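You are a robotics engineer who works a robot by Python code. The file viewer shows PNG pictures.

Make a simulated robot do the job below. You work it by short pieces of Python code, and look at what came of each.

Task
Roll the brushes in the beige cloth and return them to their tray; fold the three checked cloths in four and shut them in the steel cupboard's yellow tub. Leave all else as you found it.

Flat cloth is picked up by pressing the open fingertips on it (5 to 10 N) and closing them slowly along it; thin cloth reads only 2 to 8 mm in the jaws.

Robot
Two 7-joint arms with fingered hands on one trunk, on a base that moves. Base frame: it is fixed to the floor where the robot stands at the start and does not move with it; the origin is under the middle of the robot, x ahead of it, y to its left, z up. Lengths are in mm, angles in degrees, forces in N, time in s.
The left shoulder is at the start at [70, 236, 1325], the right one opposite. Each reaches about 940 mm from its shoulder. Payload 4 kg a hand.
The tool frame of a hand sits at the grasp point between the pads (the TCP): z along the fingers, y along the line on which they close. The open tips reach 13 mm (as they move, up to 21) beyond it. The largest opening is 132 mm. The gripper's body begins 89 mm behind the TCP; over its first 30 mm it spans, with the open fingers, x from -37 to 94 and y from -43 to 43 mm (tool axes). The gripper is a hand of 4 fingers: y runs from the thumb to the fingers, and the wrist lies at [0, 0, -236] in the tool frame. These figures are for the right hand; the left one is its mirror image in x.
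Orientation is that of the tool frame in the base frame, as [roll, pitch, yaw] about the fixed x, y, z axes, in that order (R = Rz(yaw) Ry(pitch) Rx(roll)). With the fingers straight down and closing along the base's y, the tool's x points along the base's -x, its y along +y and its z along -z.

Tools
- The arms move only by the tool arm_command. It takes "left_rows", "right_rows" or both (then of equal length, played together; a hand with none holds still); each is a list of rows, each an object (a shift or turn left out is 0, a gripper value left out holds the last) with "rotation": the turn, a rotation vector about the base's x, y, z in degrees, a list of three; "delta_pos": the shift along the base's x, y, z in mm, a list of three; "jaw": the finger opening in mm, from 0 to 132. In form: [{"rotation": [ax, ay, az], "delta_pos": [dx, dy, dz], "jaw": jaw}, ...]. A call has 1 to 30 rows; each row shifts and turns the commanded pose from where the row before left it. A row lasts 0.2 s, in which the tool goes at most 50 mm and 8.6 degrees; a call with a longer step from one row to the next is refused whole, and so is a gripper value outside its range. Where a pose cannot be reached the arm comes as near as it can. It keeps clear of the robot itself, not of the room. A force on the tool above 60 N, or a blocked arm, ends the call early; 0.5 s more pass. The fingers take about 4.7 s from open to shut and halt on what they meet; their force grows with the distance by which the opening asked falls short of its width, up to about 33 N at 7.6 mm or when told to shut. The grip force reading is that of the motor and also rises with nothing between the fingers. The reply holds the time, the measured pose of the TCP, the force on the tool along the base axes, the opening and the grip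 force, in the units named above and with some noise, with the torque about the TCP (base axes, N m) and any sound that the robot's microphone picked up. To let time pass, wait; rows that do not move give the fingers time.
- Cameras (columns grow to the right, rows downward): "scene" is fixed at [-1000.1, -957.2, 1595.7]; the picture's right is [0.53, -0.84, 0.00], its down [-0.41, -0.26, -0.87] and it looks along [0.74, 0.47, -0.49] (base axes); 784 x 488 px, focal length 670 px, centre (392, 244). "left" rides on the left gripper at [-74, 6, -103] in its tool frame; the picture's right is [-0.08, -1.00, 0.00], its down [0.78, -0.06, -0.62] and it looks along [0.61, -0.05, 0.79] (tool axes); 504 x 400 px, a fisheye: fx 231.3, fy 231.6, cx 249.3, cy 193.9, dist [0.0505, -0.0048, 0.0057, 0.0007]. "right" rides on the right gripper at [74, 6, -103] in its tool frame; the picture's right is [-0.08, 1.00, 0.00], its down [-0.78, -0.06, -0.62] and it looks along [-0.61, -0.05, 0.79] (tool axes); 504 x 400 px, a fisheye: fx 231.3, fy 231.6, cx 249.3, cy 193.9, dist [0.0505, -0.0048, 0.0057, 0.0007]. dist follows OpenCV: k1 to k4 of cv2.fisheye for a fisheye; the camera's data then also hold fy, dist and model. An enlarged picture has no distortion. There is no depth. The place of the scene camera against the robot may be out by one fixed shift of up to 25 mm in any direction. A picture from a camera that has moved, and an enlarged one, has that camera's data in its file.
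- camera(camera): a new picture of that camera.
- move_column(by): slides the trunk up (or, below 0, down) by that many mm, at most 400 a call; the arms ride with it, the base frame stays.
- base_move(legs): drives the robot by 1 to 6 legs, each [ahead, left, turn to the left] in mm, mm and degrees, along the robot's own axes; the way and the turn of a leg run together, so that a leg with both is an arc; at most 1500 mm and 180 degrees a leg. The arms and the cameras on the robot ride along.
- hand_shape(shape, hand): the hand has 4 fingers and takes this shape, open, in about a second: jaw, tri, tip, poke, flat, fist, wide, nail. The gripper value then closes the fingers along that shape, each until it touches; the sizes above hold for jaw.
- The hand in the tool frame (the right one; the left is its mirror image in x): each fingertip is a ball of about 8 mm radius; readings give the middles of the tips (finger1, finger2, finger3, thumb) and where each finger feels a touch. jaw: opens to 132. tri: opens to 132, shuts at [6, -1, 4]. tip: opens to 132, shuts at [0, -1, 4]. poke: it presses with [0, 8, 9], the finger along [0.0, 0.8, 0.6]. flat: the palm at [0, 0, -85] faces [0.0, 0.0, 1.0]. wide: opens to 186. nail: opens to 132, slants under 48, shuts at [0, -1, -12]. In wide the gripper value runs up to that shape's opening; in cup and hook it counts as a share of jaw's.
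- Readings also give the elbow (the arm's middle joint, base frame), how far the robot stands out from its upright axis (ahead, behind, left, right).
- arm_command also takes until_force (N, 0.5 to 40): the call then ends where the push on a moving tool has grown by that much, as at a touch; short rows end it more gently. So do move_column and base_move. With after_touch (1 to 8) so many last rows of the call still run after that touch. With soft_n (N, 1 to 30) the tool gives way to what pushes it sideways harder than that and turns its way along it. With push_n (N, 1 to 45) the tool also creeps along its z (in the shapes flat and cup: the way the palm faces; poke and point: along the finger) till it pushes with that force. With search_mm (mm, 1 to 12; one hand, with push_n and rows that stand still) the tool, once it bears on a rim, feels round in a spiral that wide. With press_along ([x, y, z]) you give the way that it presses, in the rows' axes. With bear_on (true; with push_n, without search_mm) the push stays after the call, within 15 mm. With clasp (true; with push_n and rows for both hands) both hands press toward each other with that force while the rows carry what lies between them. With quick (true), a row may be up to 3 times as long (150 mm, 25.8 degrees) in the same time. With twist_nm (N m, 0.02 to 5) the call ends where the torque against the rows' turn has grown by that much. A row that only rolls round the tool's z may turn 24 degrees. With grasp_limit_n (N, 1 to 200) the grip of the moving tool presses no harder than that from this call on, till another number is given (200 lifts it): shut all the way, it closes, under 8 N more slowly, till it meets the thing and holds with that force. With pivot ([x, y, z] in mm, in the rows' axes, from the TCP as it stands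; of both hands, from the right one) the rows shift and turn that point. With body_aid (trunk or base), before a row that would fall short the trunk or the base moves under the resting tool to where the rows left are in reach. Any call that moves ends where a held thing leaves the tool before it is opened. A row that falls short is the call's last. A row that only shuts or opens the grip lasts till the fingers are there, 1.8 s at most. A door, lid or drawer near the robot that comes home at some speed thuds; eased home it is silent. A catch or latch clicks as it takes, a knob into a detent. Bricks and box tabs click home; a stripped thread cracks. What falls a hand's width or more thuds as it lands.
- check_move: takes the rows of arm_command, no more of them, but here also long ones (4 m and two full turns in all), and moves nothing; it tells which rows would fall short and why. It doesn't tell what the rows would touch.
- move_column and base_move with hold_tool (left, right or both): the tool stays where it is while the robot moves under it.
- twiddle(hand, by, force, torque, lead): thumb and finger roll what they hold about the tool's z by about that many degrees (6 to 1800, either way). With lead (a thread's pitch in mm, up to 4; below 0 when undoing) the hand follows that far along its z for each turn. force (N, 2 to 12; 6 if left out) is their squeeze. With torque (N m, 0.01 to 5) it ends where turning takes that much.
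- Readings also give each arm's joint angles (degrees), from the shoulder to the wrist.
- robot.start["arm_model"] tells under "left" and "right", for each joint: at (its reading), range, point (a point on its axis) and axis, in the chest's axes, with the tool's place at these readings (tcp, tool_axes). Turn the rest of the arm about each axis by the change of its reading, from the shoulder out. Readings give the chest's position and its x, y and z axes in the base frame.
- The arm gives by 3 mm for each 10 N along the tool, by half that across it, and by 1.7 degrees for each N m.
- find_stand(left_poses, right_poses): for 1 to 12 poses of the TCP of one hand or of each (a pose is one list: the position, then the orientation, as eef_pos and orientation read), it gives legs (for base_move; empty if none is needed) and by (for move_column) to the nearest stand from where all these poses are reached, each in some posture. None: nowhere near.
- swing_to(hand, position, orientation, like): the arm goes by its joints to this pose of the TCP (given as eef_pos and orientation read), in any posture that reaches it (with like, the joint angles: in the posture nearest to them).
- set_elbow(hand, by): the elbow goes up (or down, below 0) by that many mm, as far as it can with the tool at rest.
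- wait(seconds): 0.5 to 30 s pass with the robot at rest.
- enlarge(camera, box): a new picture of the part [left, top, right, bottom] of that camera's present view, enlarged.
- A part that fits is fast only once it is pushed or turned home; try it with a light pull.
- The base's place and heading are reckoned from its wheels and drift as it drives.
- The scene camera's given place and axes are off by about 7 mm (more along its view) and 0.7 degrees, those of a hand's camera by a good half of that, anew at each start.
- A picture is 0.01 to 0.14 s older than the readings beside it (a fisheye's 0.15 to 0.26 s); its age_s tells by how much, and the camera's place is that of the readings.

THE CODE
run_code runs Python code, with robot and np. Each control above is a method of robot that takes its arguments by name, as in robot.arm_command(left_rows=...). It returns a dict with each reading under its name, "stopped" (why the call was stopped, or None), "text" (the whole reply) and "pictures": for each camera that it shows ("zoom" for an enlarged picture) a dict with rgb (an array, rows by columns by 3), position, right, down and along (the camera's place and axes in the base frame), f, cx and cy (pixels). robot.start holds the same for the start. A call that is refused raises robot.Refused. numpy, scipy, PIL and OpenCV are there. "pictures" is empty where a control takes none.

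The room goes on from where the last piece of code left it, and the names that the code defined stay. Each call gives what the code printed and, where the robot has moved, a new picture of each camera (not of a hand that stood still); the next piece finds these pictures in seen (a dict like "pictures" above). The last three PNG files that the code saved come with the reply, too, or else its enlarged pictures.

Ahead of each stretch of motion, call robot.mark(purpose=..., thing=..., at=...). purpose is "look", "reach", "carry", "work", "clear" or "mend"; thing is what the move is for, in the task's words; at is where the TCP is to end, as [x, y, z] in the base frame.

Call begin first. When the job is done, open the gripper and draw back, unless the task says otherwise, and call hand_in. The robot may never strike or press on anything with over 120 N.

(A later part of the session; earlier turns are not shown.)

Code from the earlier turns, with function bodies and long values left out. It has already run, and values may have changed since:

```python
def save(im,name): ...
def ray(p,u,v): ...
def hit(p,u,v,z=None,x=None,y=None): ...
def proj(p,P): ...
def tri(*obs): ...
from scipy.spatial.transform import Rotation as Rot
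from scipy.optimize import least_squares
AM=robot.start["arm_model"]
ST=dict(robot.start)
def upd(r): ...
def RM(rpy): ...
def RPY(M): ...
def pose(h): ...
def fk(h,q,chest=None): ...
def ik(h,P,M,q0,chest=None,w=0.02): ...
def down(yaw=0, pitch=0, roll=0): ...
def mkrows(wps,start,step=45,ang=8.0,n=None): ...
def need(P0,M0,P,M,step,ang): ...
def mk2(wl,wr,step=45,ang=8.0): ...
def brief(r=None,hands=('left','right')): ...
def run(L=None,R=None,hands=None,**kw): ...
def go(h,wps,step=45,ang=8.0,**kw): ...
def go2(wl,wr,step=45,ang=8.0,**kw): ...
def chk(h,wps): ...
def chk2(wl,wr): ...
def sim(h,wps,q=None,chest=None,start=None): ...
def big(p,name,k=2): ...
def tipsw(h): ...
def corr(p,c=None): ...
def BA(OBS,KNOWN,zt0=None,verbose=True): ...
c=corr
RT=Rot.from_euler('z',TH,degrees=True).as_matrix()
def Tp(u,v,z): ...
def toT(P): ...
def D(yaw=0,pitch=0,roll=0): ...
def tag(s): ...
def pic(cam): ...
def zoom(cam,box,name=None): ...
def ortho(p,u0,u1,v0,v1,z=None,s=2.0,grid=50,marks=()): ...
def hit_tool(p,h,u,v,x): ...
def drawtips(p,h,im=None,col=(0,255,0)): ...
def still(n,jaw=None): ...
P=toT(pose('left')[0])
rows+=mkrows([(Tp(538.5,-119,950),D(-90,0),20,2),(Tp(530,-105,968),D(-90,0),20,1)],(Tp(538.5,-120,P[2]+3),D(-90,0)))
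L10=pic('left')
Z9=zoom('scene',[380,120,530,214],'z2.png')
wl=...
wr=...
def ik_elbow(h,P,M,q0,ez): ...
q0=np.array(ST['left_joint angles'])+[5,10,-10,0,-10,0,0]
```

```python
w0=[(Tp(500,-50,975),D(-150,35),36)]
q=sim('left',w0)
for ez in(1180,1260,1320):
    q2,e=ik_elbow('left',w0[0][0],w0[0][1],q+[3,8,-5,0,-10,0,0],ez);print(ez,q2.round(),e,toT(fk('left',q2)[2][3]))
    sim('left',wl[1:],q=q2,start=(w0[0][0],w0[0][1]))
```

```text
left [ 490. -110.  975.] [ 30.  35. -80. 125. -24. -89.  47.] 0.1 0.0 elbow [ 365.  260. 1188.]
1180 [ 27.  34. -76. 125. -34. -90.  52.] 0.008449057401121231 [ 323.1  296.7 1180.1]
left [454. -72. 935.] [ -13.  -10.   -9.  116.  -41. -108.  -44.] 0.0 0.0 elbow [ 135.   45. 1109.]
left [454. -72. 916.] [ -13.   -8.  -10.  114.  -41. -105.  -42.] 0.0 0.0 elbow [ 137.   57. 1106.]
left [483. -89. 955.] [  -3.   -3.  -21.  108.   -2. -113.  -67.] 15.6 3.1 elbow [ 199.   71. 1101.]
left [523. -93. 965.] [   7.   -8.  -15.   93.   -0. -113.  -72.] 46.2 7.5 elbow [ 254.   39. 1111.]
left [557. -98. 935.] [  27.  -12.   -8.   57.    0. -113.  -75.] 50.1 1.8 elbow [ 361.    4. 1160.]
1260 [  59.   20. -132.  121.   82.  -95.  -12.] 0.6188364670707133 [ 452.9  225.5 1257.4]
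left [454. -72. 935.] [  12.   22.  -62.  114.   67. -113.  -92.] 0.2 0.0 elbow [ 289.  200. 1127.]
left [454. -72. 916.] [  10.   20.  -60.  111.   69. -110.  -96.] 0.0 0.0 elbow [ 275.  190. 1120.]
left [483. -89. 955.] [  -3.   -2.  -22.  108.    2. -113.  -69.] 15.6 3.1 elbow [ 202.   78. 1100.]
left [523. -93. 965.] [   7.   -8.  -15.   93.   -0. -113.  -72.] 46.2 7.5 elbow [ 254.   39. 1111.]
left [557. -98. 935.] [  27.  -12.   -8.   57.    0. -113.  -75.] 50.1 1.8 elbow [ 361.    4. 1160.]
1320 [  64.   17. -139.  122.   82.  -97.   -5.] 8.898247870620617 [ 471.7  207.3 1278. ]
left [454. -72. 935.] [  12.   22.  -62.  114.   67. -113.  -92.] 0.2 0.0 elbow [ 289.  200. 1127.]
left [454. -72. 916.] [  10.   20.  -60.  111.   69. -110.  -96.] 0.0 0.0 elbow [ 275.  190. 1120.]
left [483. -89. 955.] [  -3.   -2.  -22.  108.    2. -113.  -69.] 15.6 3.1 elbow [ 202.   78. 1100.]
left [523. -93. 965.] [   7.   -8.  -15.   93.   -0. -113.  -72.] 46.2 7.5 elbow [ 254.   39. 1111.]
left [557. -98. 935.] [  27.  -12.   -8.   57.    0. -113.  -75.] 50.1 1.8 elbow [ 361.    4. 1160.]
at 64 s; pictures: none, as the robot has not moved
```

```python
def nullwalk(h,P,M,q,dz_sign=1,steps=60,dq=3.0,first=None):
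    m=AM[h];lo=np.array(m['range'])[:,0]+1;hi=np.array(m['range'])[:,1]-1
    out=[];q=np.array(q,float);prev=None
    for i in range(steps):
        p,R,pts=fk(h,q);J=np.zeros((6,7));E=np.zeros((3,7))
        for j in range(7):
            d=q.copy();d[j]+=.1;p2,R2,pt2=fk(h,d)
            J[:3,j]=(p2-p)*10;J[3:,j]=Rot.from_matrix(R2@R.T).as_rotvec()*3000;E[:,j]=(pt2[3]-pts[3])*10
        n=np.linalg.svd(J)[2][-1]
        if prev is None:
            sg=1 if h=='left' else -1
            if (E@n)@(RT@[0,sg,0.5])*dz_sign<0:n=-n
        elif n@prev<0:n=-n
        prev=n;q2=q+n*dq
        if (q2<lo).any() or (q2>hi).any():break
        q,_,_=ik(h,P,M,q2,w=0.05);out.append(q.copy())
    return out
for P,pt in(((540,-60,965),45),((580,-60,965),40),((560,-60,965),55)):
    w0=[(Tp(*P),D(-170,pt),36)]
    q=sim('left',w0)
    o=nullwalk('left',w0[0][0],w0[0][1],q,steps=50,dq=5)
    for x in o[::8]+o[-1:]:print('   ',x.round(),toT(fk('left',x)[2][3]))
```

```text
left [ 529. -124.  965.] [  55.   28. -108.  118.  -28.  -88.   54.] 0.1 0.0 elbow [ 462.  211. 1255.]
    [  56.   28. -109.  118.  -24.  -88.   52.] [ 435.6  265.4 1258.2]
    [  60.   28. -120.  118.    7.  -87.   30.] [ 446.9  262.7 1272.5]
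    [  62.   24. -130.  117.   38.  -88.    8.] [ 458.   243.5 1276.1]
    [  63.   17. -138.  114.   70.  -90.  -15.] [ 468.   208.5 1272.4]
    [  63.   14. -141.  113.   82.  -91.  -22.] [ 472.7  189.8 1272.4]
left [ 569. -129.  965.] [ 42.  33. -88. 114. -21. -81.  29.] 0.1 0.0 elbow [ 417.  238. 1218.]
    [ 42.  33. -89. 114. -17. -81.  25.] [ 384.4  287.6 1217.3]
    [ 39.  33. -92. 114.  13. -81.  -1.] [ 372.8  288.8 1208.3]
    [ 36.  30. -94. 113.  42. -81. -28.] [ 361.7  274.6 1190.9]
    [ 28.  25. -89. 111.  67. -78. -57.] [ 333.7  246.7 1159.7]
    [ 12.  17. -70. 110.  74. -69. -83.] [ 259.2  201.7 1116.9]
    [  -5.    3.  -48.  111.   66.  -57. -103.] [ 166.5  121.4 1099.1]
    [ -19.  -18.  -29.  112.   52.  -45. -120.] [  99.5    7.  1129.5]
    [ -20.  -21.  -27.  112.   50.  -44. -123.] [  94.7   -8.3 1137. ]
left [ 549. -127.  965.] [  66.   18. -125.  113.  -29.  -92.   72.] 0.1 0.0 elbow [ 502.  152. 1295.]
    [  67.   18. -127.  114.  -25.  -92.   69.] [ 481.7  210.6 1298.5]
    [  72.   15. -138.  114.    7.  -92.   49.] [ 493.6  197.1 1317.4]
    [  73.   12. -145.  113.   29.  -92.   34.] [ 499.   179.5 1322.4]
at 64 s; pictures: none, as the robot has not moved
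```

```python
qa=np.array(ST['left_joint angles'])
for tgt,pt in(((470,-25,985),0),((470,-25,985),10),((500,-30,985),20)):
  for seed in([70,35,-100,115,-74,-30,-95],[45,35,-70,110,-74,-50,-80]):
    qb,e,a=ik('left',Tp(*tgt),D(-180,pt),seed,w=0.1);print(tgt,pt,qb.round(),e,toT(fk('left',qb)[2][3]))
    for s in(.2,.4,.6,.8):
        P,M,pts=fk('left',qa+(qb-qa)*s);print('    ',toT(P),(RT.T@M[:,2]).round(2),toT(pts[3]))
```

```text
(470, -25, 985) 0 [ 72.  27. -99. 117. -82. -22.  90.] 0.4892930392124952 [ 484.8  253.3 1341.2]
     [ 619.1 -179.1 1050.2] [ 0.49 -0.12 -0.87] [ 312.7  122.3 1126.1]
     [ 615.4 -260.5 1100.7] [ 0.61 -0.38 -0.69] [ 377.1  153.5 1162.7]
     [ 555.6 -279.9 1078.4] [ 0.45 -0.54 -0.71] [ 429.3  185.9 1213.4]
     [ 499.6 -196.2 1014.8] [ 0.2  -0.41 -0.89] [ 466.   219.3 1274.5]
(470, -25, 985) 0 [ 72.  27. -99. 117. -82. -22.  90.] 0.5406537550722069 [ 484.7  253.4 1341. ]
     [ 619.  -179.  1050.1] [ 0.48 -0.12 -0.87] [ 312.7  122.3 1126.1]
     [ 615.5 -260.2 1100.5] [ 0.61 -0.38 -0.69] [ 377.   153.6 1162.6]
     [ 555.7 -279.7 1078.3] [ 0.45 -0.54 -0.71] [ 429.2  186.  1213.3]
     [ 499.7 -196.1 1014.7] [ 0.2  -0.41 -0.89] [ 465.9  219.4 1274.4]
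(470, -25, 985) 10 [  73.   25. -104.  123.  -82.  -34.   98.] 0.6645551570790238 [ 489.1  244.7 1343.7]
     [ 610.  -181.1 1056.8] [ 0.48 -0.1  -0.87] [ 313.6  120.  1126.5]
     [ 599.9 -260.8 1110. ] [ 0.63 -0.36 -0.69] [ 378.6  149.1 1163.4]
     [ 538.6 -279.2 1088.4] [ 0.5  -0.52 -0.69] [ 431.6  179.8 1214.5]
     [ 487.4 -196.9 1021.9] [ 0.31 -0.4  -0.86] [ 469.3  211.8 1276.1]
(470, -25, 985) 10 [  73.   25. -104.  123.  -82.  -34.   98.] 0.7410206850739681 [ 488.9  245.  1343.4]
     [ 610.  -180.9 1056.7] [ 0.48 -0.1  -0.87] [ 313.5  120.  1126.4]
     [ 599.9 -260.4 1109.7] [ 0.63 -0.35 -0.69] [ 378.5  149.2 1163.3]
     [ 538.8 -278.9 1088.2] [ 0.5  -0.52 -0.69] [ 431.5  179.9 1214.3]
     [ 487.6 -196.7 1021.8] [ 0.31 -0.4  -0.86] [ 469.1  212.  1275.8]
(500, -30, 985) 20 [  74.   22. -107.  122.  -82.  -45.  102.] 0.8869978350796426 [ 494.5  230.4 1344.7]
     [ 603.  -181.2 1055.7] [ 0.47 -0.08 -0.88] [ 314.1  116.6 1126.8]
     [ 594.  -257.  1106.3] [ 0.64 -0.3  -0.71] [ 379.8  142.5 1163.8]
     [ 541.4 -274.  1085.7] [ 0.56 -0.45 -0.69] [ 433.7  170.2 1214.7]
     [ 502.7 -195.7 1021.8] [ 0.42 -0.36 -0.83] [ 472.7  199.6 1276.4]
(500, -30, 985) 20 [ -6.  16. -34. 126. -20. -97. -33.] 0.13409643575055247 [ 169.8  204.8 1107.9]
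     [527.5 -82.2 967.7] [ 0.08  0.01 -1.  ] [ 226.5  114.9 1102.5]
     [524.5 -64.6 968.8] [ 0.16  0.02 -0.99] [ 212.2  137.6 1100.8]
     [519.1 -49.9 972.3] [ 0.22  0.03 -0.97] [ 197.8  160.2 1101.1]
     [511.  -38.4 977.7] [ 0.29  0.02 -0.96] [ 183.6  182.6 1103.5]
at 64 s; pictures: none, as the robot has not moved
```

```python
wl=[(Tp(485,-45,962),D(-140,3),32),(Tp(461,-18,930),D(-180,0),32)]
wr=[(Tp(510,-275,1000),D(0,12),32,10),(Tp(457,-208,930),D(0,0),32,9)]
chk2(wl+[(Tp(461,-18,914),None),(Tp(470,-33,940),None),(Tp(500,-33,962),D(-180,4)),(Tp(535,-33,962),D(-180,2)),(Tp(566,-33,942),D(-180,0))],wr+[(Tp(457,-208,914),None),(Tp(470,-193,940),None),(Tp(500,-193,962),D(0,4)),(Tp(535,-193,962),D(0,2)),(Tp(566,-193,942),D(0,0))])
robot.mark(purpose="reach",thing="beige cloth",at=Tp(461,-18,916).tolist())
r=go2(wl,wr)
print(toT(tipsw('left')),toT(tipsw('right')))
Z9=zoom('scene',[360,110,530,216]);im=drawtips(c(Z9),'left');im=drawtips(c(Z9),'right',im);save(im,'z1.png')
save(np.hstack([ortho(pic('left'),400,600,-120,70,z=903,s=2.5,marks=toT(tipsw('left'))),ortho(pic('right'),400,600,-300,-110,z=903,s=2.5,marks=toT(tipsw('right')))]),'z2.png')
```

```text
every row is in reach
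left fingertips at the last pose, as now bent (base frame): [[534.0, -116.0, 936.0], [557.0, -120.0, 935.0], [580.0, -122.0, 936.0], [561.0, -81.0, 938.0]]
right fingertips at the last pose, as now bent (base frame): [[524.0, -184.0, 937.0], [547.0, -187.0, 937.0], [570.0, -189.0, 937.0], [529.0, -335.0, 938.0]]
l p [456.6, -73.4, 930.0] o [-179.4, -0.3, -7.0] F [0.4, -0.3, 0.1] op 30.5 g 0.0 q [-12, -3, -17, 116, -25, -106, -50]
r p [427.9, -262.4, 929.3] o [179.7, 0.1, 173.1] F [0.2, 0.0, 0.6] op 31.8 g 0.0 q [72, 27, -110, 114, -70, -26, 85]
  > left joints allow a turn about the tool's z of: [40.0, -260.0]
  > right joints allow a turn about the tool's z of: [90.0, -270.0]
  > stops so far: 1, the hardest at 64 N
[[439.  -42.3 924.1]
 [461.7 -40.7 924.1]
 [485.  -42.3 924.7]
 [462.7   7.5 926.2]] [[ 433.1 -185.   925.4]
 [ 455.5 -185.1  924.3]
 [ 478.9 -184.5  924.5]
 [ 456.4 -234.4  925.2]]
at 70 s; pictures: scene, right, left, z1.png, z2.png
```

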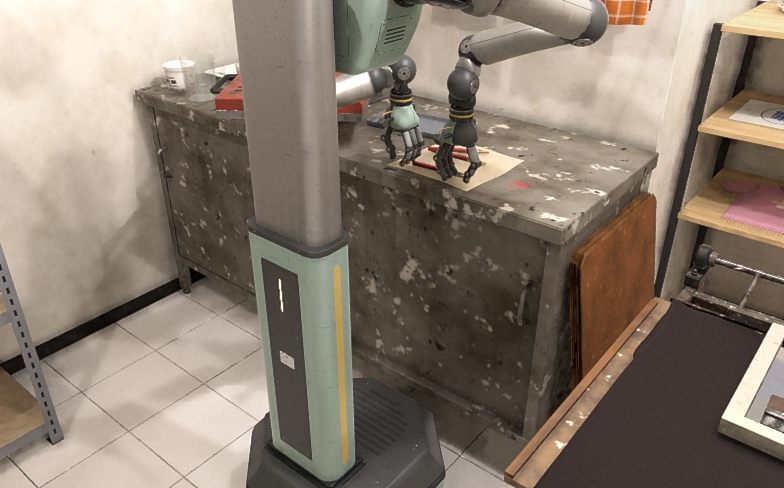

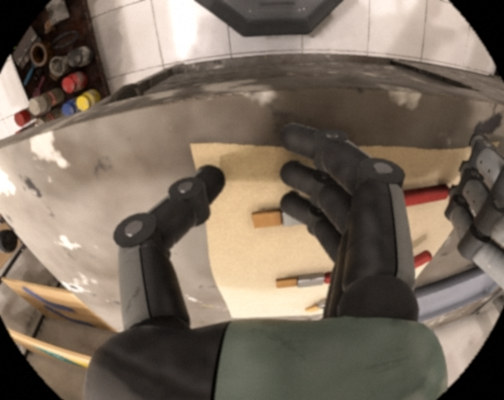

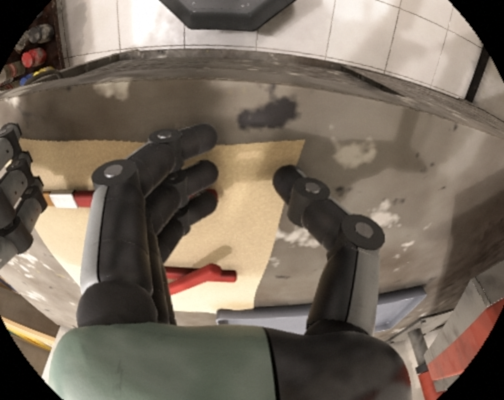

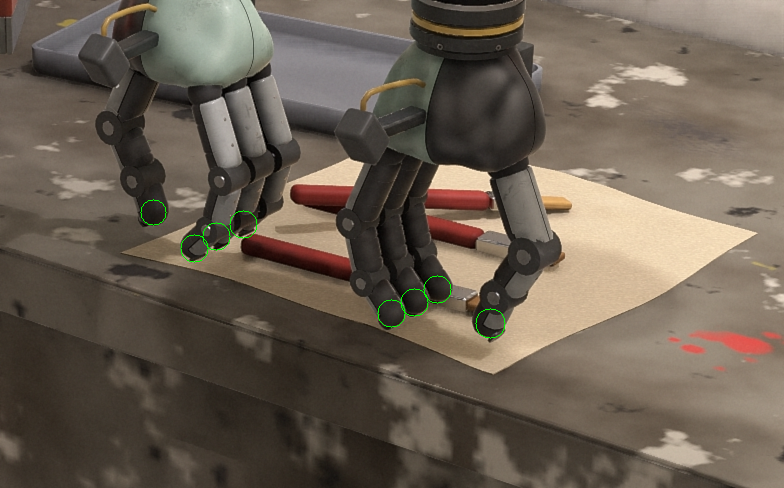

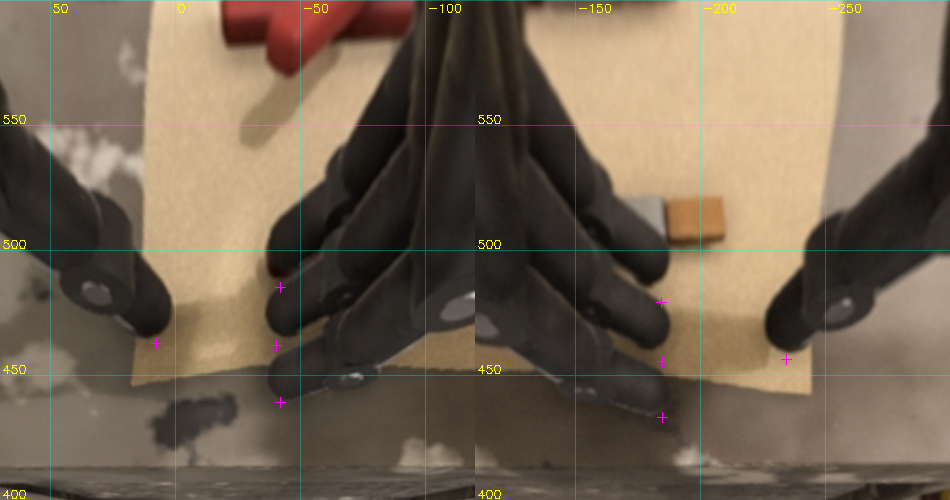

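```python
a=zoom('scene',[400,135,500,197])
r=upd(robot.wait(seconds=1.0));print(r['time_s'])
b=zoom('scene',[400,135,500,197])
save(np.vstack([a['rgb'],b['rgb']]),'z1.png')
zr=zoom('right',[200,150,480,340],'z2.png')
zl=zoom('left',[20,150,300,340],'z3.png')
```

```text
73.3
at 73 s; pictures: scene, z1.png, z2.png, z3.png
```

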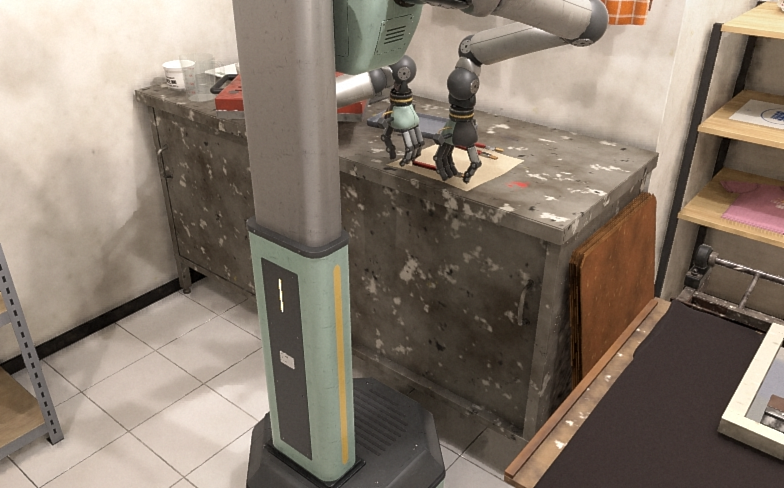

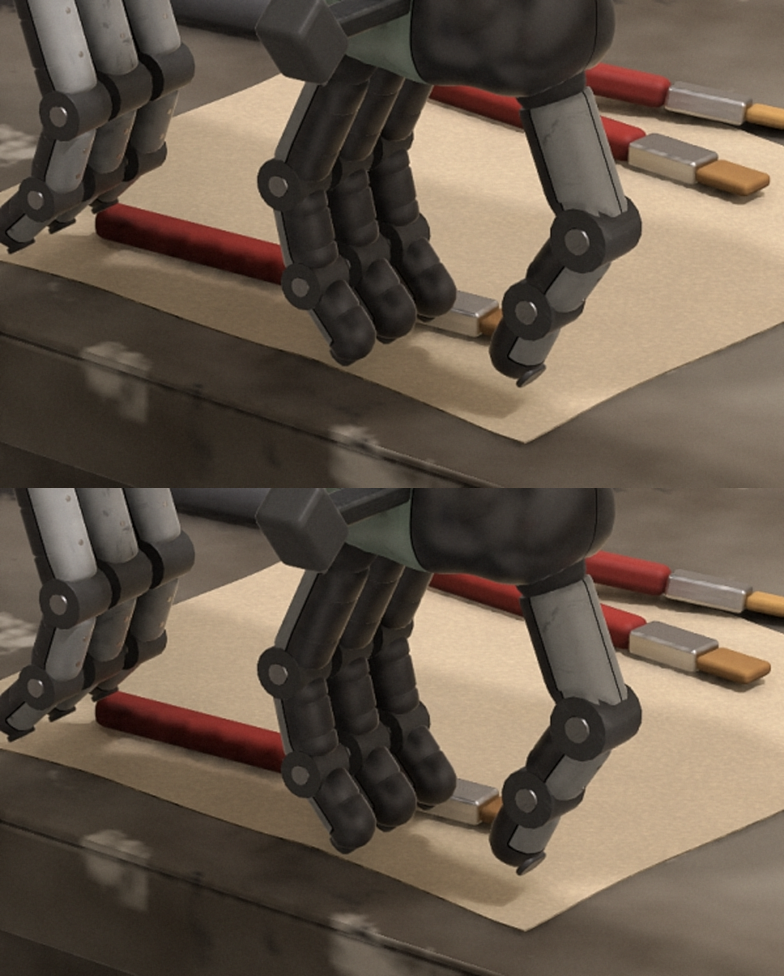

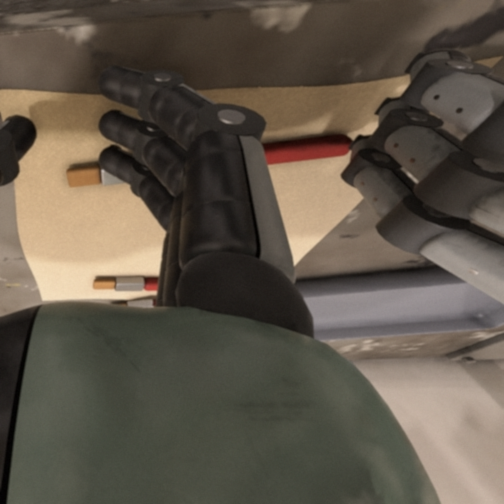

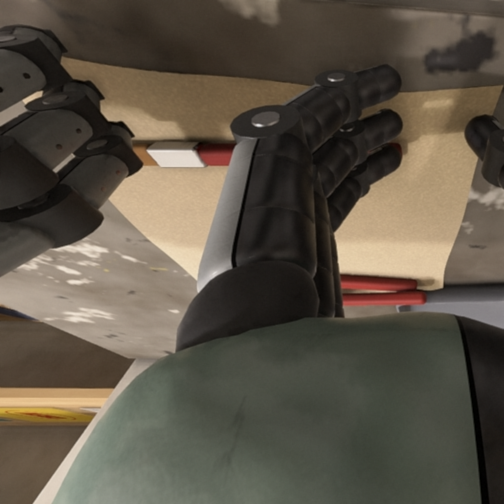

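```python
print('b3 tip',toT(hit(c(b),768,184,z=909)),toT(hit(c(zr),94,283,z=909)),'fer',toT(hit(c(b),634,148,z=910)),toT(hit(c(zr),146,284,z=912)),'end',toT(hit(c(zl),416,284,z=909)))
print('b1 fer',toT(hit(c(b),668,92,z=910)),'end',toT(hit(c(zl),424,298,z=909)),toT(hit(c(zl),345,300,z=909)))
print('b2 end',toT(hit(c(b),98,222,z=909)),'tip',toT(hit(c(zr),68,177,z=909)),'end',toT(hit(c(zr),350,146,z=909)))
Z9=zoom('scene',[400,110,530,191],'z1.png')
```

```text
b3 tip [ 668.6 -198.6  909. ] [ 659.5 -192.3  909. ] fer [ 665.3 -144.9  910. ] [ 659.9 -140.1  912. ] end [668.5 -22.  909. ]
b1 fer [ 720.3 -124.5  910. ] end [702.3 -12.1 909. ] [ 712.5 -100.3  909. ]
b2 end [490.2 -37.8 909. ] tip [ 506.  -208.4  909. ] end [494.5 -34.4 909. ]
at 73 s; pictures: z1.png
```

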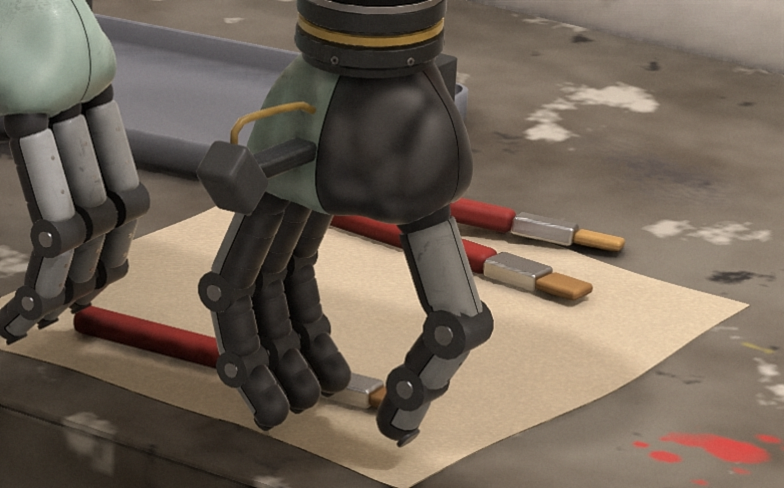

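```python
robot.mark(purpose="mend",thing="brushes",at=Tp(685,-105,917).tolist())
wl=[(Tp(490,-30,958),D(-165,3),60),(Tp(600,-80,962),D(-120,0),80),(Tp(685,-105,955),D(-90,0),80)]
wr=[(Tp(450,-240,945),D(0,0),32),(Tp(445,-300,955),D(0,0),32),(None,None,32)]
r=go2(wl,wr)
L11=pic('left');save(ortho(L11,450,800,-300,50,z=913,s=2.5,marks=toT(tipsw('left'))),'z1.png');print(toT(tipsw('left')))
Z9=zoom('scene',[400,110,530,191],'z2.png')
```

```text
l p [667.1, -187.3, 955.5] o [179.7, -0.2, 83.0] F [0.0, 0.6, 0.0] op 78.5 g 0.0 q [27, -11, -25, 71, 9, -100, 18]
r p [406.4, -350.8, 955.2] o [-179.6, -0.1, 173.2] F [-0.5, 0.1, 0.1] op 31.8 g 0.0 q [76, 43, -112, 124, -69, -26, 78]
  > left joints allow a turn about the tool's z of: [0.0, -100.0]
  > right joints allow a turn about the tool's z of: [90.0, -250.0]
  > stops so far: 1, the hardest at 64 N
[[ 732.8 -129.4  951. ]
 [ 732.8 -106.1  951.2]
 [ 732.3  -82.7  950.9]
 [ 635.7 -106.   950.9]]
at 77 s; pictures: scene, right, left, z1.png, z2.png
```

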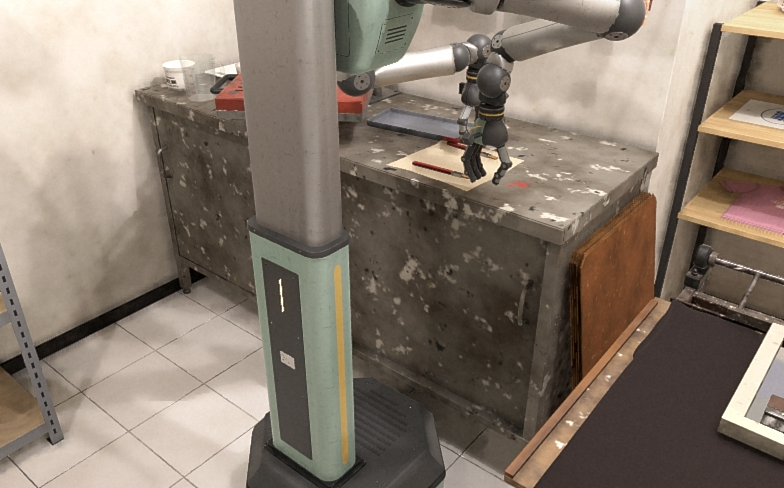

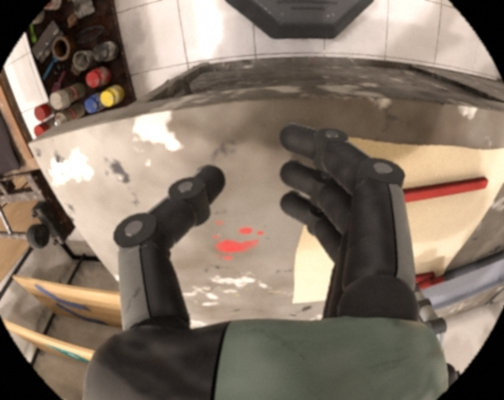

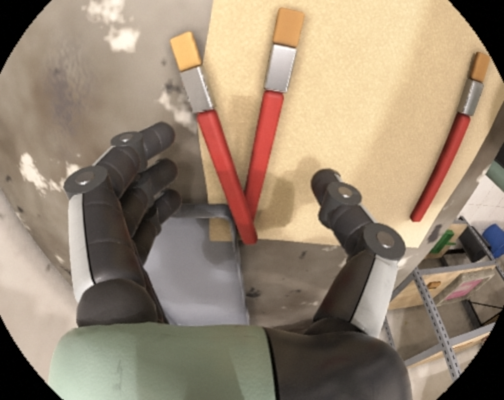

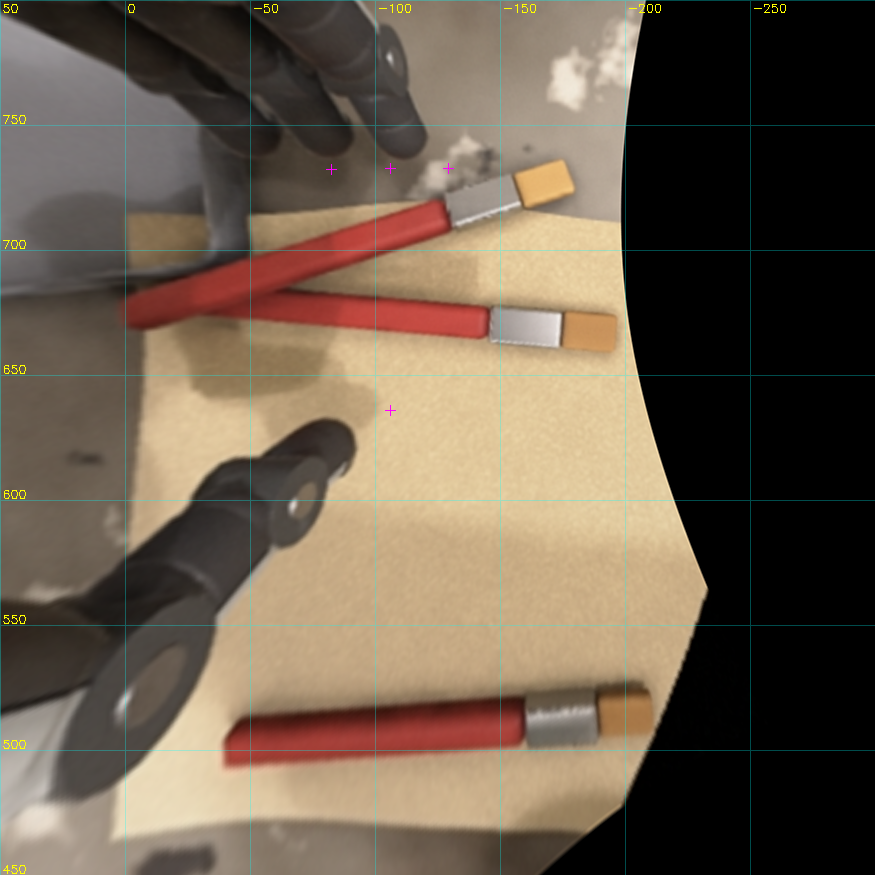

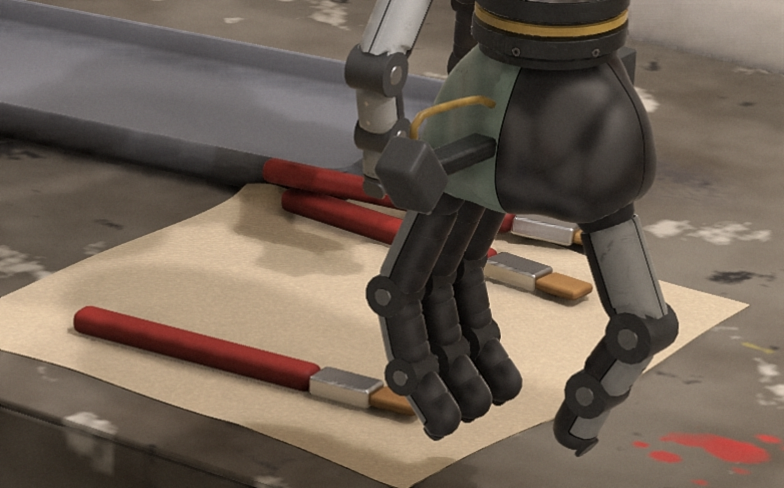

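```python
r=go('left',[(Tp(708,-116,940),D(-74,0),23,7),(Tp(711.5,-117,931),D(-71.5,0),23,3)])
L11=pic('left');save(ortho(L11,600,800,-250,50,z=919,s=2.5,marks=toT(tipsw('left'))),'z1.png');print(toT(tipsw('left')))
```

```text
l p [670.7, -189.4, 952.5] o [179.7, -0.1, 85.9] F [0.0, 0.3, 0.0] op 47.0 g 0.1 q [28, -12, -25, 70, 10, -99, 20]
  > left hand out of reach, approached as far as the arm can: row 2 (row 2: the arm would meet the robot's body; short by 3.0 mm and 2.0 degrees)
  > left joints allow a turn about the tool's z of: [0.0, -60.0]
  > stops so far: 1, the hardest at 64 N
[[ 719.6 -129.   948. ]
 [ 718.8 -105.9  947.3]
 [ 718.5  -82.8  946.4]
 [ 653.7 -109.7  948.6]]
at 78 s; pictures: scene, left, z1.png
```

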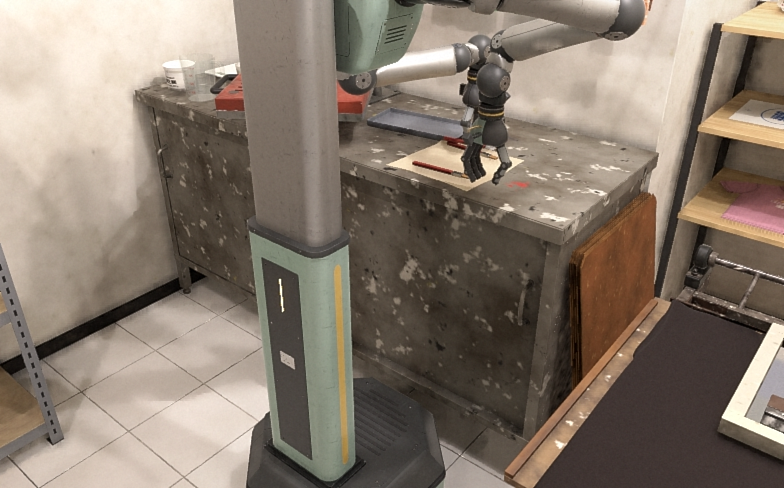

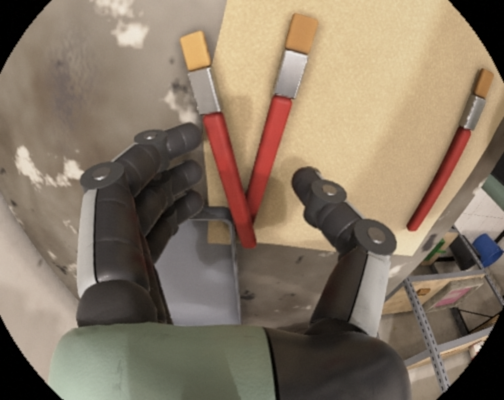

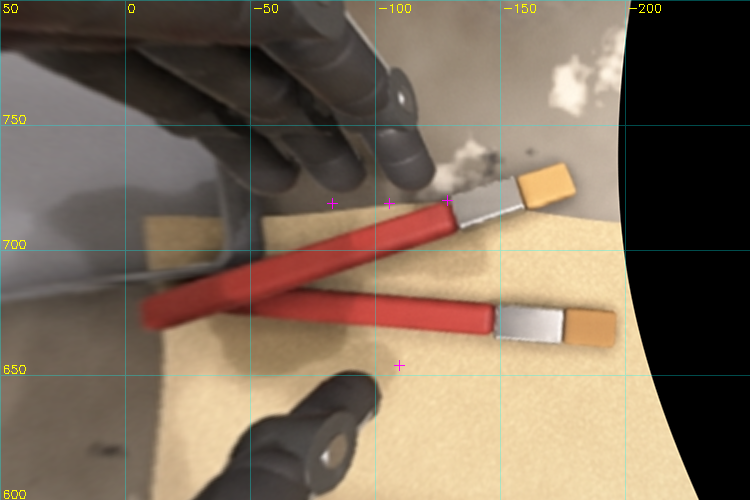

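```python
P0,M0=pose('left');q=np.array(ST['left_joint angles'])
for pt in(0,15,22):
    P=Tp(690,-108,952);M=D(-85,pt)
    qq=q.copy();qq[5]+=pt
    q1,e,a=ik('left',P,M,qq,w=0.3);q1,e,a=ik('left',P,M,q1,w=0.02);print(pt,q1.round(),e,toT(fk('left',q1)[2][3]))
    o=nullwalk('left',P,M,q1,steps=60,dq=5)
    for x in o[::8]+o[-1:]:print('   ',x.round(),toT(fk('left',x)[2][3]))
```

```text
0 [ 29. -12. -24.  68.  11. -99.  21.] 5.829270196243959e-06 [ 364.5   41.3 1164.9]
    [ 28. -12. -23.  68.   8. -99.  24.] [ 363.9   41.6 1164.5]
    [ 29. -13. -15.  67. -23. -99.  48.] [ 367.8   39.9 1167.6]
    [ 33. -14.  -9.  60. -53. -98.  73.] [ 388.3   37.8 1183.2]
    [ 41. -12. -10.  48. -78. -93.  98.] [ 424.9   46.9 1213.5]
    [ 44. -11. -13.  45. -82. -88. 104.] [ 435.2   52.3 1222.9]
15 [ 21.  -5. -35.  82.  15. -89.  25.] 3.71039924665276e-05 [ 327.9   80.7 1135.8]
    [ 21.  -4. -34.  82.  11. -89.  28.] [ 327.7   82.2 1135.5]
    [ 22.  -4. -29.  81. -19. -89.  54.] [ 334.2   88.4 1137.8]
    [ 26.  -4. -26.  77. -49. -88.  80.] [ 355.9   90.2 1149.4]
    [ 34.  -1. -31.  70. -73. -81. 108.] [ 394.9  101.2 1175.1]
    [ 46.   5. -52.  68. -80. -63. 130.] [ 443.4  131.6 1220.4]
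    [ 60.   9. -78.  70. -75. -42. 145.] [ 484.9  149.6 1281.8]
    [  76.    7. -104.   73.  -64.  -23.  159.] [ 514.6  140.3 1353.7]
    [  86.    3. -122.   76.  -54.  -11.  170.] [ 525.1  116.  1404.7]
22 [ 20.  -0. -41.  86.  19. -84.  27.] 5.8900456223828594e-05 [ 317.3  103.4 1128.5]
    [ 20.   0. -40.  86.  15. -84.  30.] [ 317.9  106.2 1128.6]
    [ 21.   2. -38.  86. -14. -84.  57.] [ 328.9  121.2 1133. ]
    [ 26.   4. -37.  83. -43. -82.  84.] [ 354.4  129.1 1146.4]
    [ 35.   6. -45.  78. -65. -75. 113.] [ 398.3  142.4 1177.1]
    [ 50.  11. -66.  77. -71. -59. 137.] [ 452.2  162.9 1234.1]
    [ 66.  11. -92.  78. -66. -41. 154.] [ 496.4  163.5 1307.8]
    [  82.    6. -118.   81.  -55.  -24.  170.] [ 522.6  132.3 1387.3]
    [  82.    6. -118.   81.  -55.  -24.  170.] [ 522.6  132.3 1387.3]
at 78 s; pictures: none, as the robot has not moved
```

```python
for pt in(5,8,11):
    r=chk('left',[(Tp(708,-112,940),D(-74,pt),23),(Tp(710,-113,919),D(-71.5,pt),23),(Tp(700,-113,950),D(-75,pt),23),(Tp(570,-140,920),D(-90,0),23)])
```

```text
left hand would fall short: row 2 (row 2: the arm would meet the robot's body; short by 17.0 mm and 2.0 degrees; another posture of the arm reaches the last pose; with body_aid the robot looks for a place from which the rows are in reach)
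left fingertips at the last pose, as now bent (base frame): [[568.0, -232.0, 914.0], [572.0, -210.0, 915.0], [574.0, -187.0, 914.0], [526.0, -204.0, 916.0]]
left hand would fall short: row 2 (row 2: the arm would meet the robot's body; short by 8.0 mm and 1.0 degrees; another posture of the arm reaches the last pose; with body_aid the robot looks for a place from which the rows are in reach)
left fingertips at the last pose, as now bent (base frame): [[568.0, -232.0, 914.0], [572.0, -210.0, 915.0], [574.0, -187.0, 914.0], [526.0, -204.0, 916.0]]
every row is in reach
left fingertips at the last pose, as now bent (base frame): [[568.0, -232.0, 914.0], [572.0, -210.0, 915.0], [574.0, -187.0, 914.0], [526.0, -204.0, 916.0]]
at 78 s; pictures: scene, left
```

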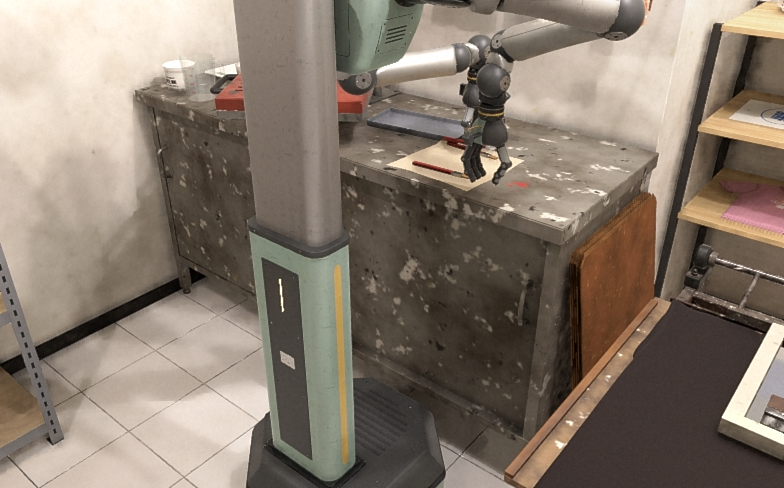

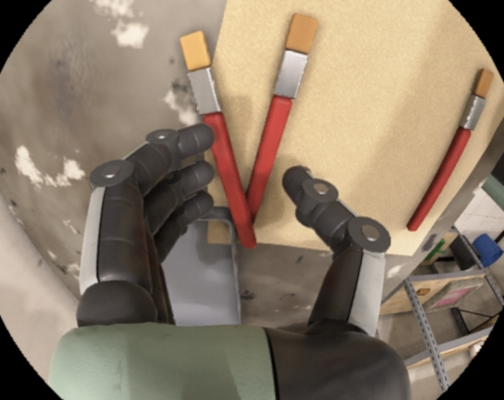

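```python
Mg=RT@Rot.from_euler('z',18.5,degrees=True).as_matrix()@down(-90,12)
chk('left',[(Tp(706,-113,940),Mg,22),(Tp(711,-114,920),Mg,22)])
r=go('left',[(Tp(707,-113,940),Mg,22,4),(Tp(710,-114,932),Mg,22,2)])
L11=pic('left');save(ortho(L11,600,800,-250,50,z=919,s=2.5,marks=toT(tipsw('left'))),'z1.png');print(toT(tipsw('left')))
```

```text
every row is in reach
left fingertips at the last pose, as now bent (base frame): [[719.0, -216.0, 919.0], [715.0, -194.0, 920.0], [710.0, -171.0, 919.0], [671.0, -203.0, 911.0]]
l p [691.6, -198.3, 931.7] o [168.1, -0.1, 101.6] F [-0.2, 0.4, 0.3] op 22.8 g 0.1 q [28, -8, -36, 68, 20, -88, 34]
  > left joints allow a turn about the tool's z of: [360.0, -30.0]
  > stops so far: 1, the hardest at 64 N
[[ 736.7 -128.9  930.6]
 [ 728.3 -107.4  930.2]
 [ 721.1  -86.3  930.8]
 [ 691.5 -119.6  923.7]]
at 80 s; pictures: scene, left, z1.png
```

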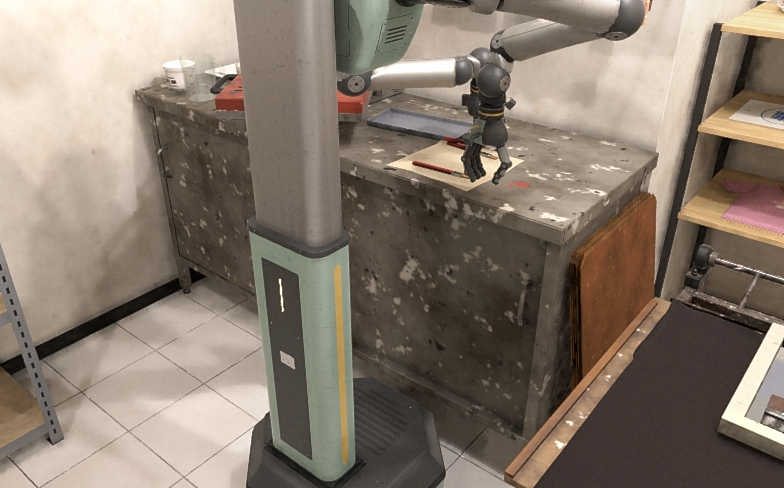

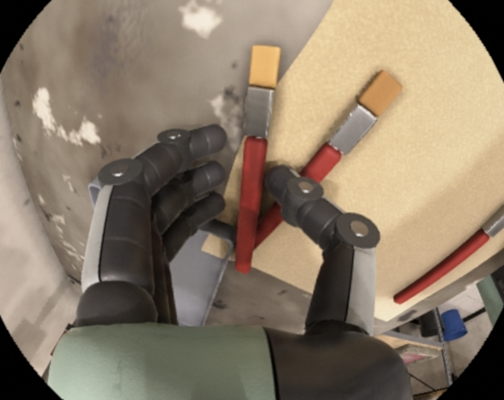

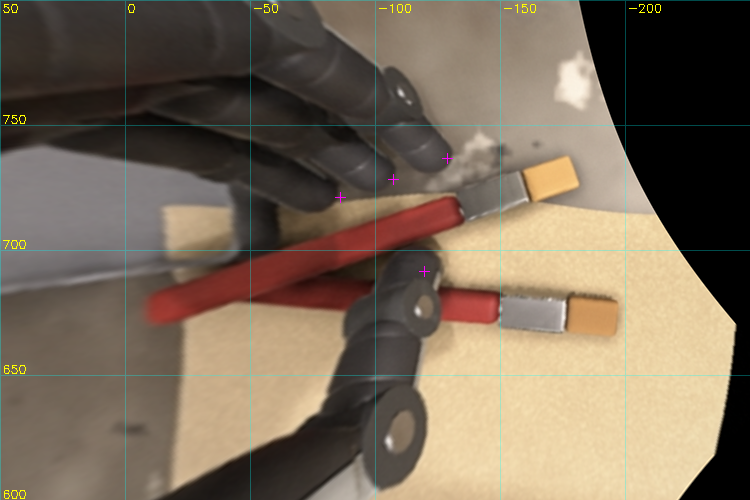

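```python
r=go('left',[(Tp(711,-114,920),Mg,None,5)],until_force=2.0)
P=toT(pose('left')[0]);print(P)
if P[2]<925.5:
    r=run(L=still(2,0),grasp_limit_n=8)
    if ST['left_opening']>6:
        r=go('left',[(Tp(708,-116,935),None,None,2),(Tp(690,-120,952),D(-78,10),None,2)])
```

```text
l p [692.2, -199.1, 920.7] o [168.1, -0.1, 101.6] F [-0.1, 0.2, 0.4] op 22.8 g 0.0 q [27, -9, -35, 66, 20, -86, 34]
  > left joints allow a turn about the tool's z of: [360.0, -20.0]
  > stops so far: 1, the hardest at 64 N
[ 711.1 -114.5  920.7]
l p [692.1, -199.0, 920.8] o [168.0, 0.0, 101.6] F [-0.1, 0.0, 1.0] op 11.0 g 7.9 q [27, -9, -35, 66, 20, -86, 34]
  > left joints allow a turn about the tool's z of: [360.0, -20.0]
  > stops so far: 1, the hardest at 64 N
l p [670.3, -201.4, 951.6] o [170.0, 2.0, 95.0] F [0.1, 0.4, -0.5] op 10.2 g 8.3 q [24, -8, -33, 77, 17, -93, 29]
  > left joints allow a turn about the tool's z of: [360.0, -40.0]
  > stops so far: 1, the hardest at 64 N
at 84 s; pictures: scene, left
```

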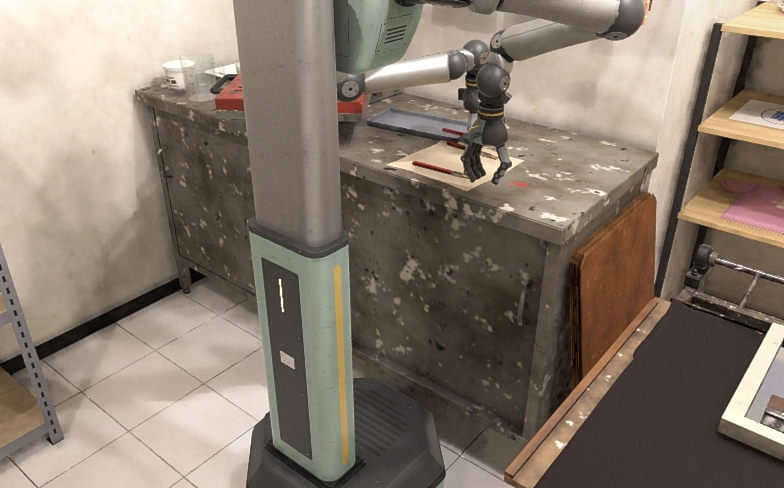

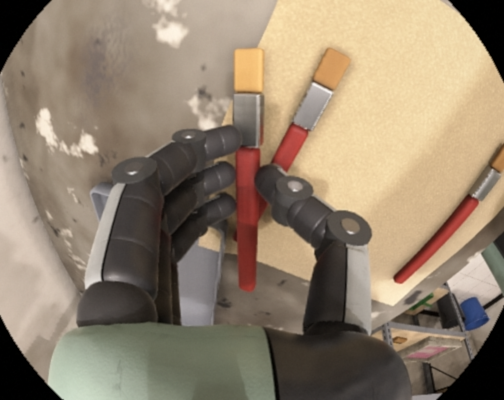

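```python
r=go('left',[(Tp(560,-134,945),D(-92,5),None),(Tp(540,-135,928),D(-92,3),None,2)],step=42)
r=go('left',[(Tp(540,-135,914),D(-92,3),None,5)],until_force=1.8)
P=toT(pose('left')[0]);print(P)
rows=mkrows([(Tp(540,-135,P[2]+2.5),D(-92,3),None,1)],pose('left'))+still(1,20)
rows+=mkrows([(Tp(541,-134,945),D(-92,3),22,2),(Tp(660,-112,950),D(-92,8),26),(Tp(676,-108,936),D(-93,8),26,2)],(Tp(540,-135,P[2]+2.5),D(-92,3)))
print(robot.check_move(left_rows=rows)['text'])
r=run(L=rows)
L11=pic('left');save(ortho(L11,480,780,-250,50,z=913,s=2.5,marks=toT(tipsw('left'))),'z1.png');print(toT(tipsw('left')))
```

```text
l p [519.6, -199.0, 928.1] o [177.0, 0.2, 80.9] F [0.2, -0.2, -0.5] op 10.5 g 7.7 q [9, -2, -42, 96, 15, -102, 26]
  > left joints allow a turn about the tool's z of: [100.0, -190.0]
  > stops so far: 1, the hardest at 64 N
STOPPED: stopped in row 4 (left hand): the force on the tool changed by as much as was asked; the commanded pose now lies on the row's line, as far along as the tool got
l p [520.7, -199.6, 923.2] o [177.0, 0.2, 80.9] F [-0.1, 0.2, 0.8] op 8.2 g 7.7 q [9, -2, -42, 95, 15, -101, 26]
  > left joints allow a turn about the tool's z of: [100.0, -190.0]
  > stops so far: 1, the hardest at 64 N
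  > stopped in row 4 (left hand): the force on the tool changed by as much as was asked; the commanded pose now lies on the row's line, as far along as the tool got
[ 540.9 -135.6  923.2]
every row is in reach
left fingertips at the last pose, as now bent (base frame): [[664.0, -212.0, 933.0], [669.0, -190.0, 932.0], [672.0, -167.0, 934.0], [649.0, -186.0, 934.0]]
l p [657.9, -189.0, 936.4] o [172.2, -0.8, 80.6] F [-0.1, 0.0, 0.4] op 26.2 g 0.0 q [22, -7, -31, 78, 11, -94, 18]
  > left joints allow a turn about the tool's z of: [350.0, -70.0]
  > stops so far: 1, the hardest at 64 N
[[ 696.  -132.9  934.4]
 [ 697.  -109.1  934.6]
 [ 698.7  -87.3  934.4]
 [ 654.6 -108.   930.5]]
at 90 s; pictures: scene, left, z1.png
```

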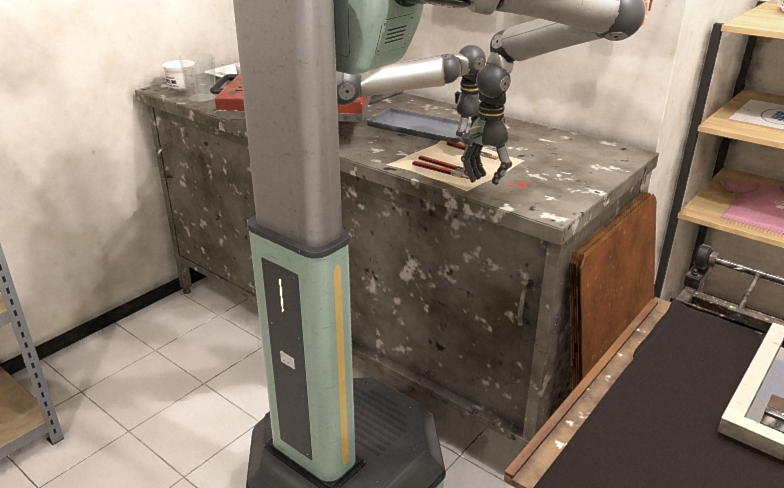

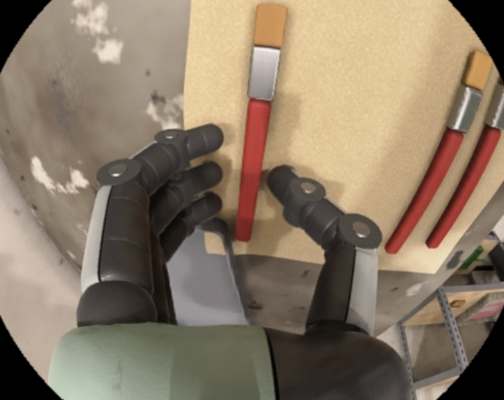

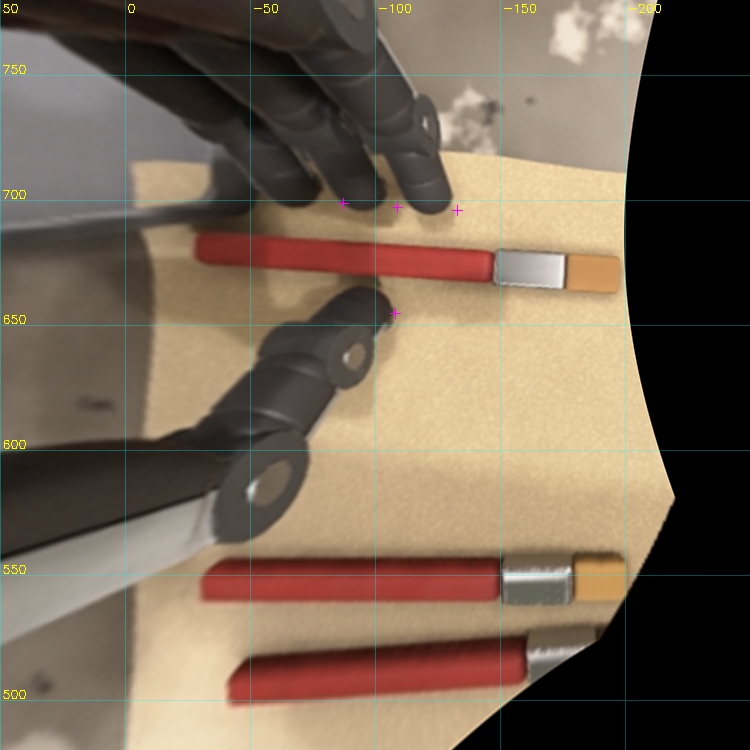

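```python
r=go('left',[(Tp(675.5,-112,928),D(-93,6),None,1),(Tp(675.5,-112,914),D(-93,6),None,5)],until_force=2.0)
P=toT(pose('left')[0]);print(P)
if P[2]<922:
    r=run(L=mkrows([(Tp(675.5,-112,P[2]+1.5),D(-93,6),None,1)],pose('left'))+still(2,0),grasp_limit_n=8)
    if ST['left_opening']>6:
        r=go('left',[(Tp(672,-112,934),None,None,2),(Tp(600,-118,936),D(-91,4),None,3),(Tp(584,-120,926),D(-90,3),None,1)])
        r=go('left',[(Tp(584,-120,913),D(-90,3),None,5)],until_force=1.8)
        P=toT(pose('left')[0]);print(P)
        rows=mkrows([(Tp(584,-120,P[2]+2.5),D(-90,3),None,1)],pose('left'))+still(1,20)
        rows+=mkrows([(Tp(584,-120,940),D(-90,2),22,2),(Tp(543,-120,940),D(-90,0),104,6)],(Tp(584,-120,P[2]+2.5),D(-90,3)))+still(1,104)
        r=run(L=rows)
L11=pic('left');save(ortho(L11,420,680,-250,50,z=913,s=2.5,marks=toT(tipsw('left'))),'z1.png');print(toT(tipsw('left')))
```

```text
STOPPED: stopped in row 6 (left hand): the force on the tool changed by as much as was asked; the commanded pose now lies on the row's line, as far along as the tool got
l p [657.7, -191.5, 918.6] o [174.2, -0.3, 80.1] F [0.0, 0.3, 1.0] op 25.5 g 0.1 q [22, -9, -29, 73, 10, -92, 17]
  > left joints allow a turn about the tool's z of: [340.0, 0.0]
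  > stops so far: 1, the hardest at 64 N
  > stopped in row 6 (left hand): the force on the tool changed by as much as was asked; the commanded pose now lies on the row's line, as far along as the tool got
[ 675.9 -111.1  918.6]
l p [657.4, -193.1, 922.4] o [173.7, 0.1, 80.1] F [0.4, 0.2, 4.7] op 8.0 g 4.8 q [22, -9, -29, 74, 10, -92, 17]
  > left joints allow a turn about the tool's z of: [340.0, 0.0]
  > stops so far: 1, the hardest at 64 N
l p [564.1, -188.8, 924.0] o [177.0, -0.5, 82.9] F [0.3, 0.3, -0.2] op 6.5 g 7.9 q [13, -4, -37, 90, 14, -100, 24]
  > left joints allow a turn about the tool's z of: [80.0, -200.0]
  > stops so far: 1, the hardest at 64 N
STOPPED: stopped in row 2 (left hand): the force on the tool changed by as much as was asked; the commanded pose now lies on the row's line, as far along as the tool got
l p [565.2, -189.5, 923.8] o [177.0, -0.5, 82.8] F [0.0, 0.0, 0.7] op 5.8 g 8.1 q [13, -4, -37, 89, 14, -100, 24]
  > left joints allow a turn about the tool's z of: [80.0, -200.0]
  > stops so far: 1, the hardest at 64 N
  > stopped in row 2 (left hand): the force on the tool changed by as much as was asked; the commanded pose now lies on the row's line, as far along as the tool got
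[ 583.9 -120.2  923.8]
l p [523.7, -183.8, 939.1] o [180.0, 0.3, 83.3] F [0.0, -0.1, 0.0] op 102.8 g 0.0 q [9, -3, -39, 97, 14, -106, 25]
  > left joints allow a turn about the tool's z of: [70.0, -180.0]
  > stops so far: 1, the hardest at 64 N
[[ 600.7 -141.8  933.6]
 [ 602.4 -119.   934. ]
 [ 600.9  -96.1  932.4]
 [ 480.7 -119.8  934.7]]
at 100 s; pictures: scene, left, z1.png
```

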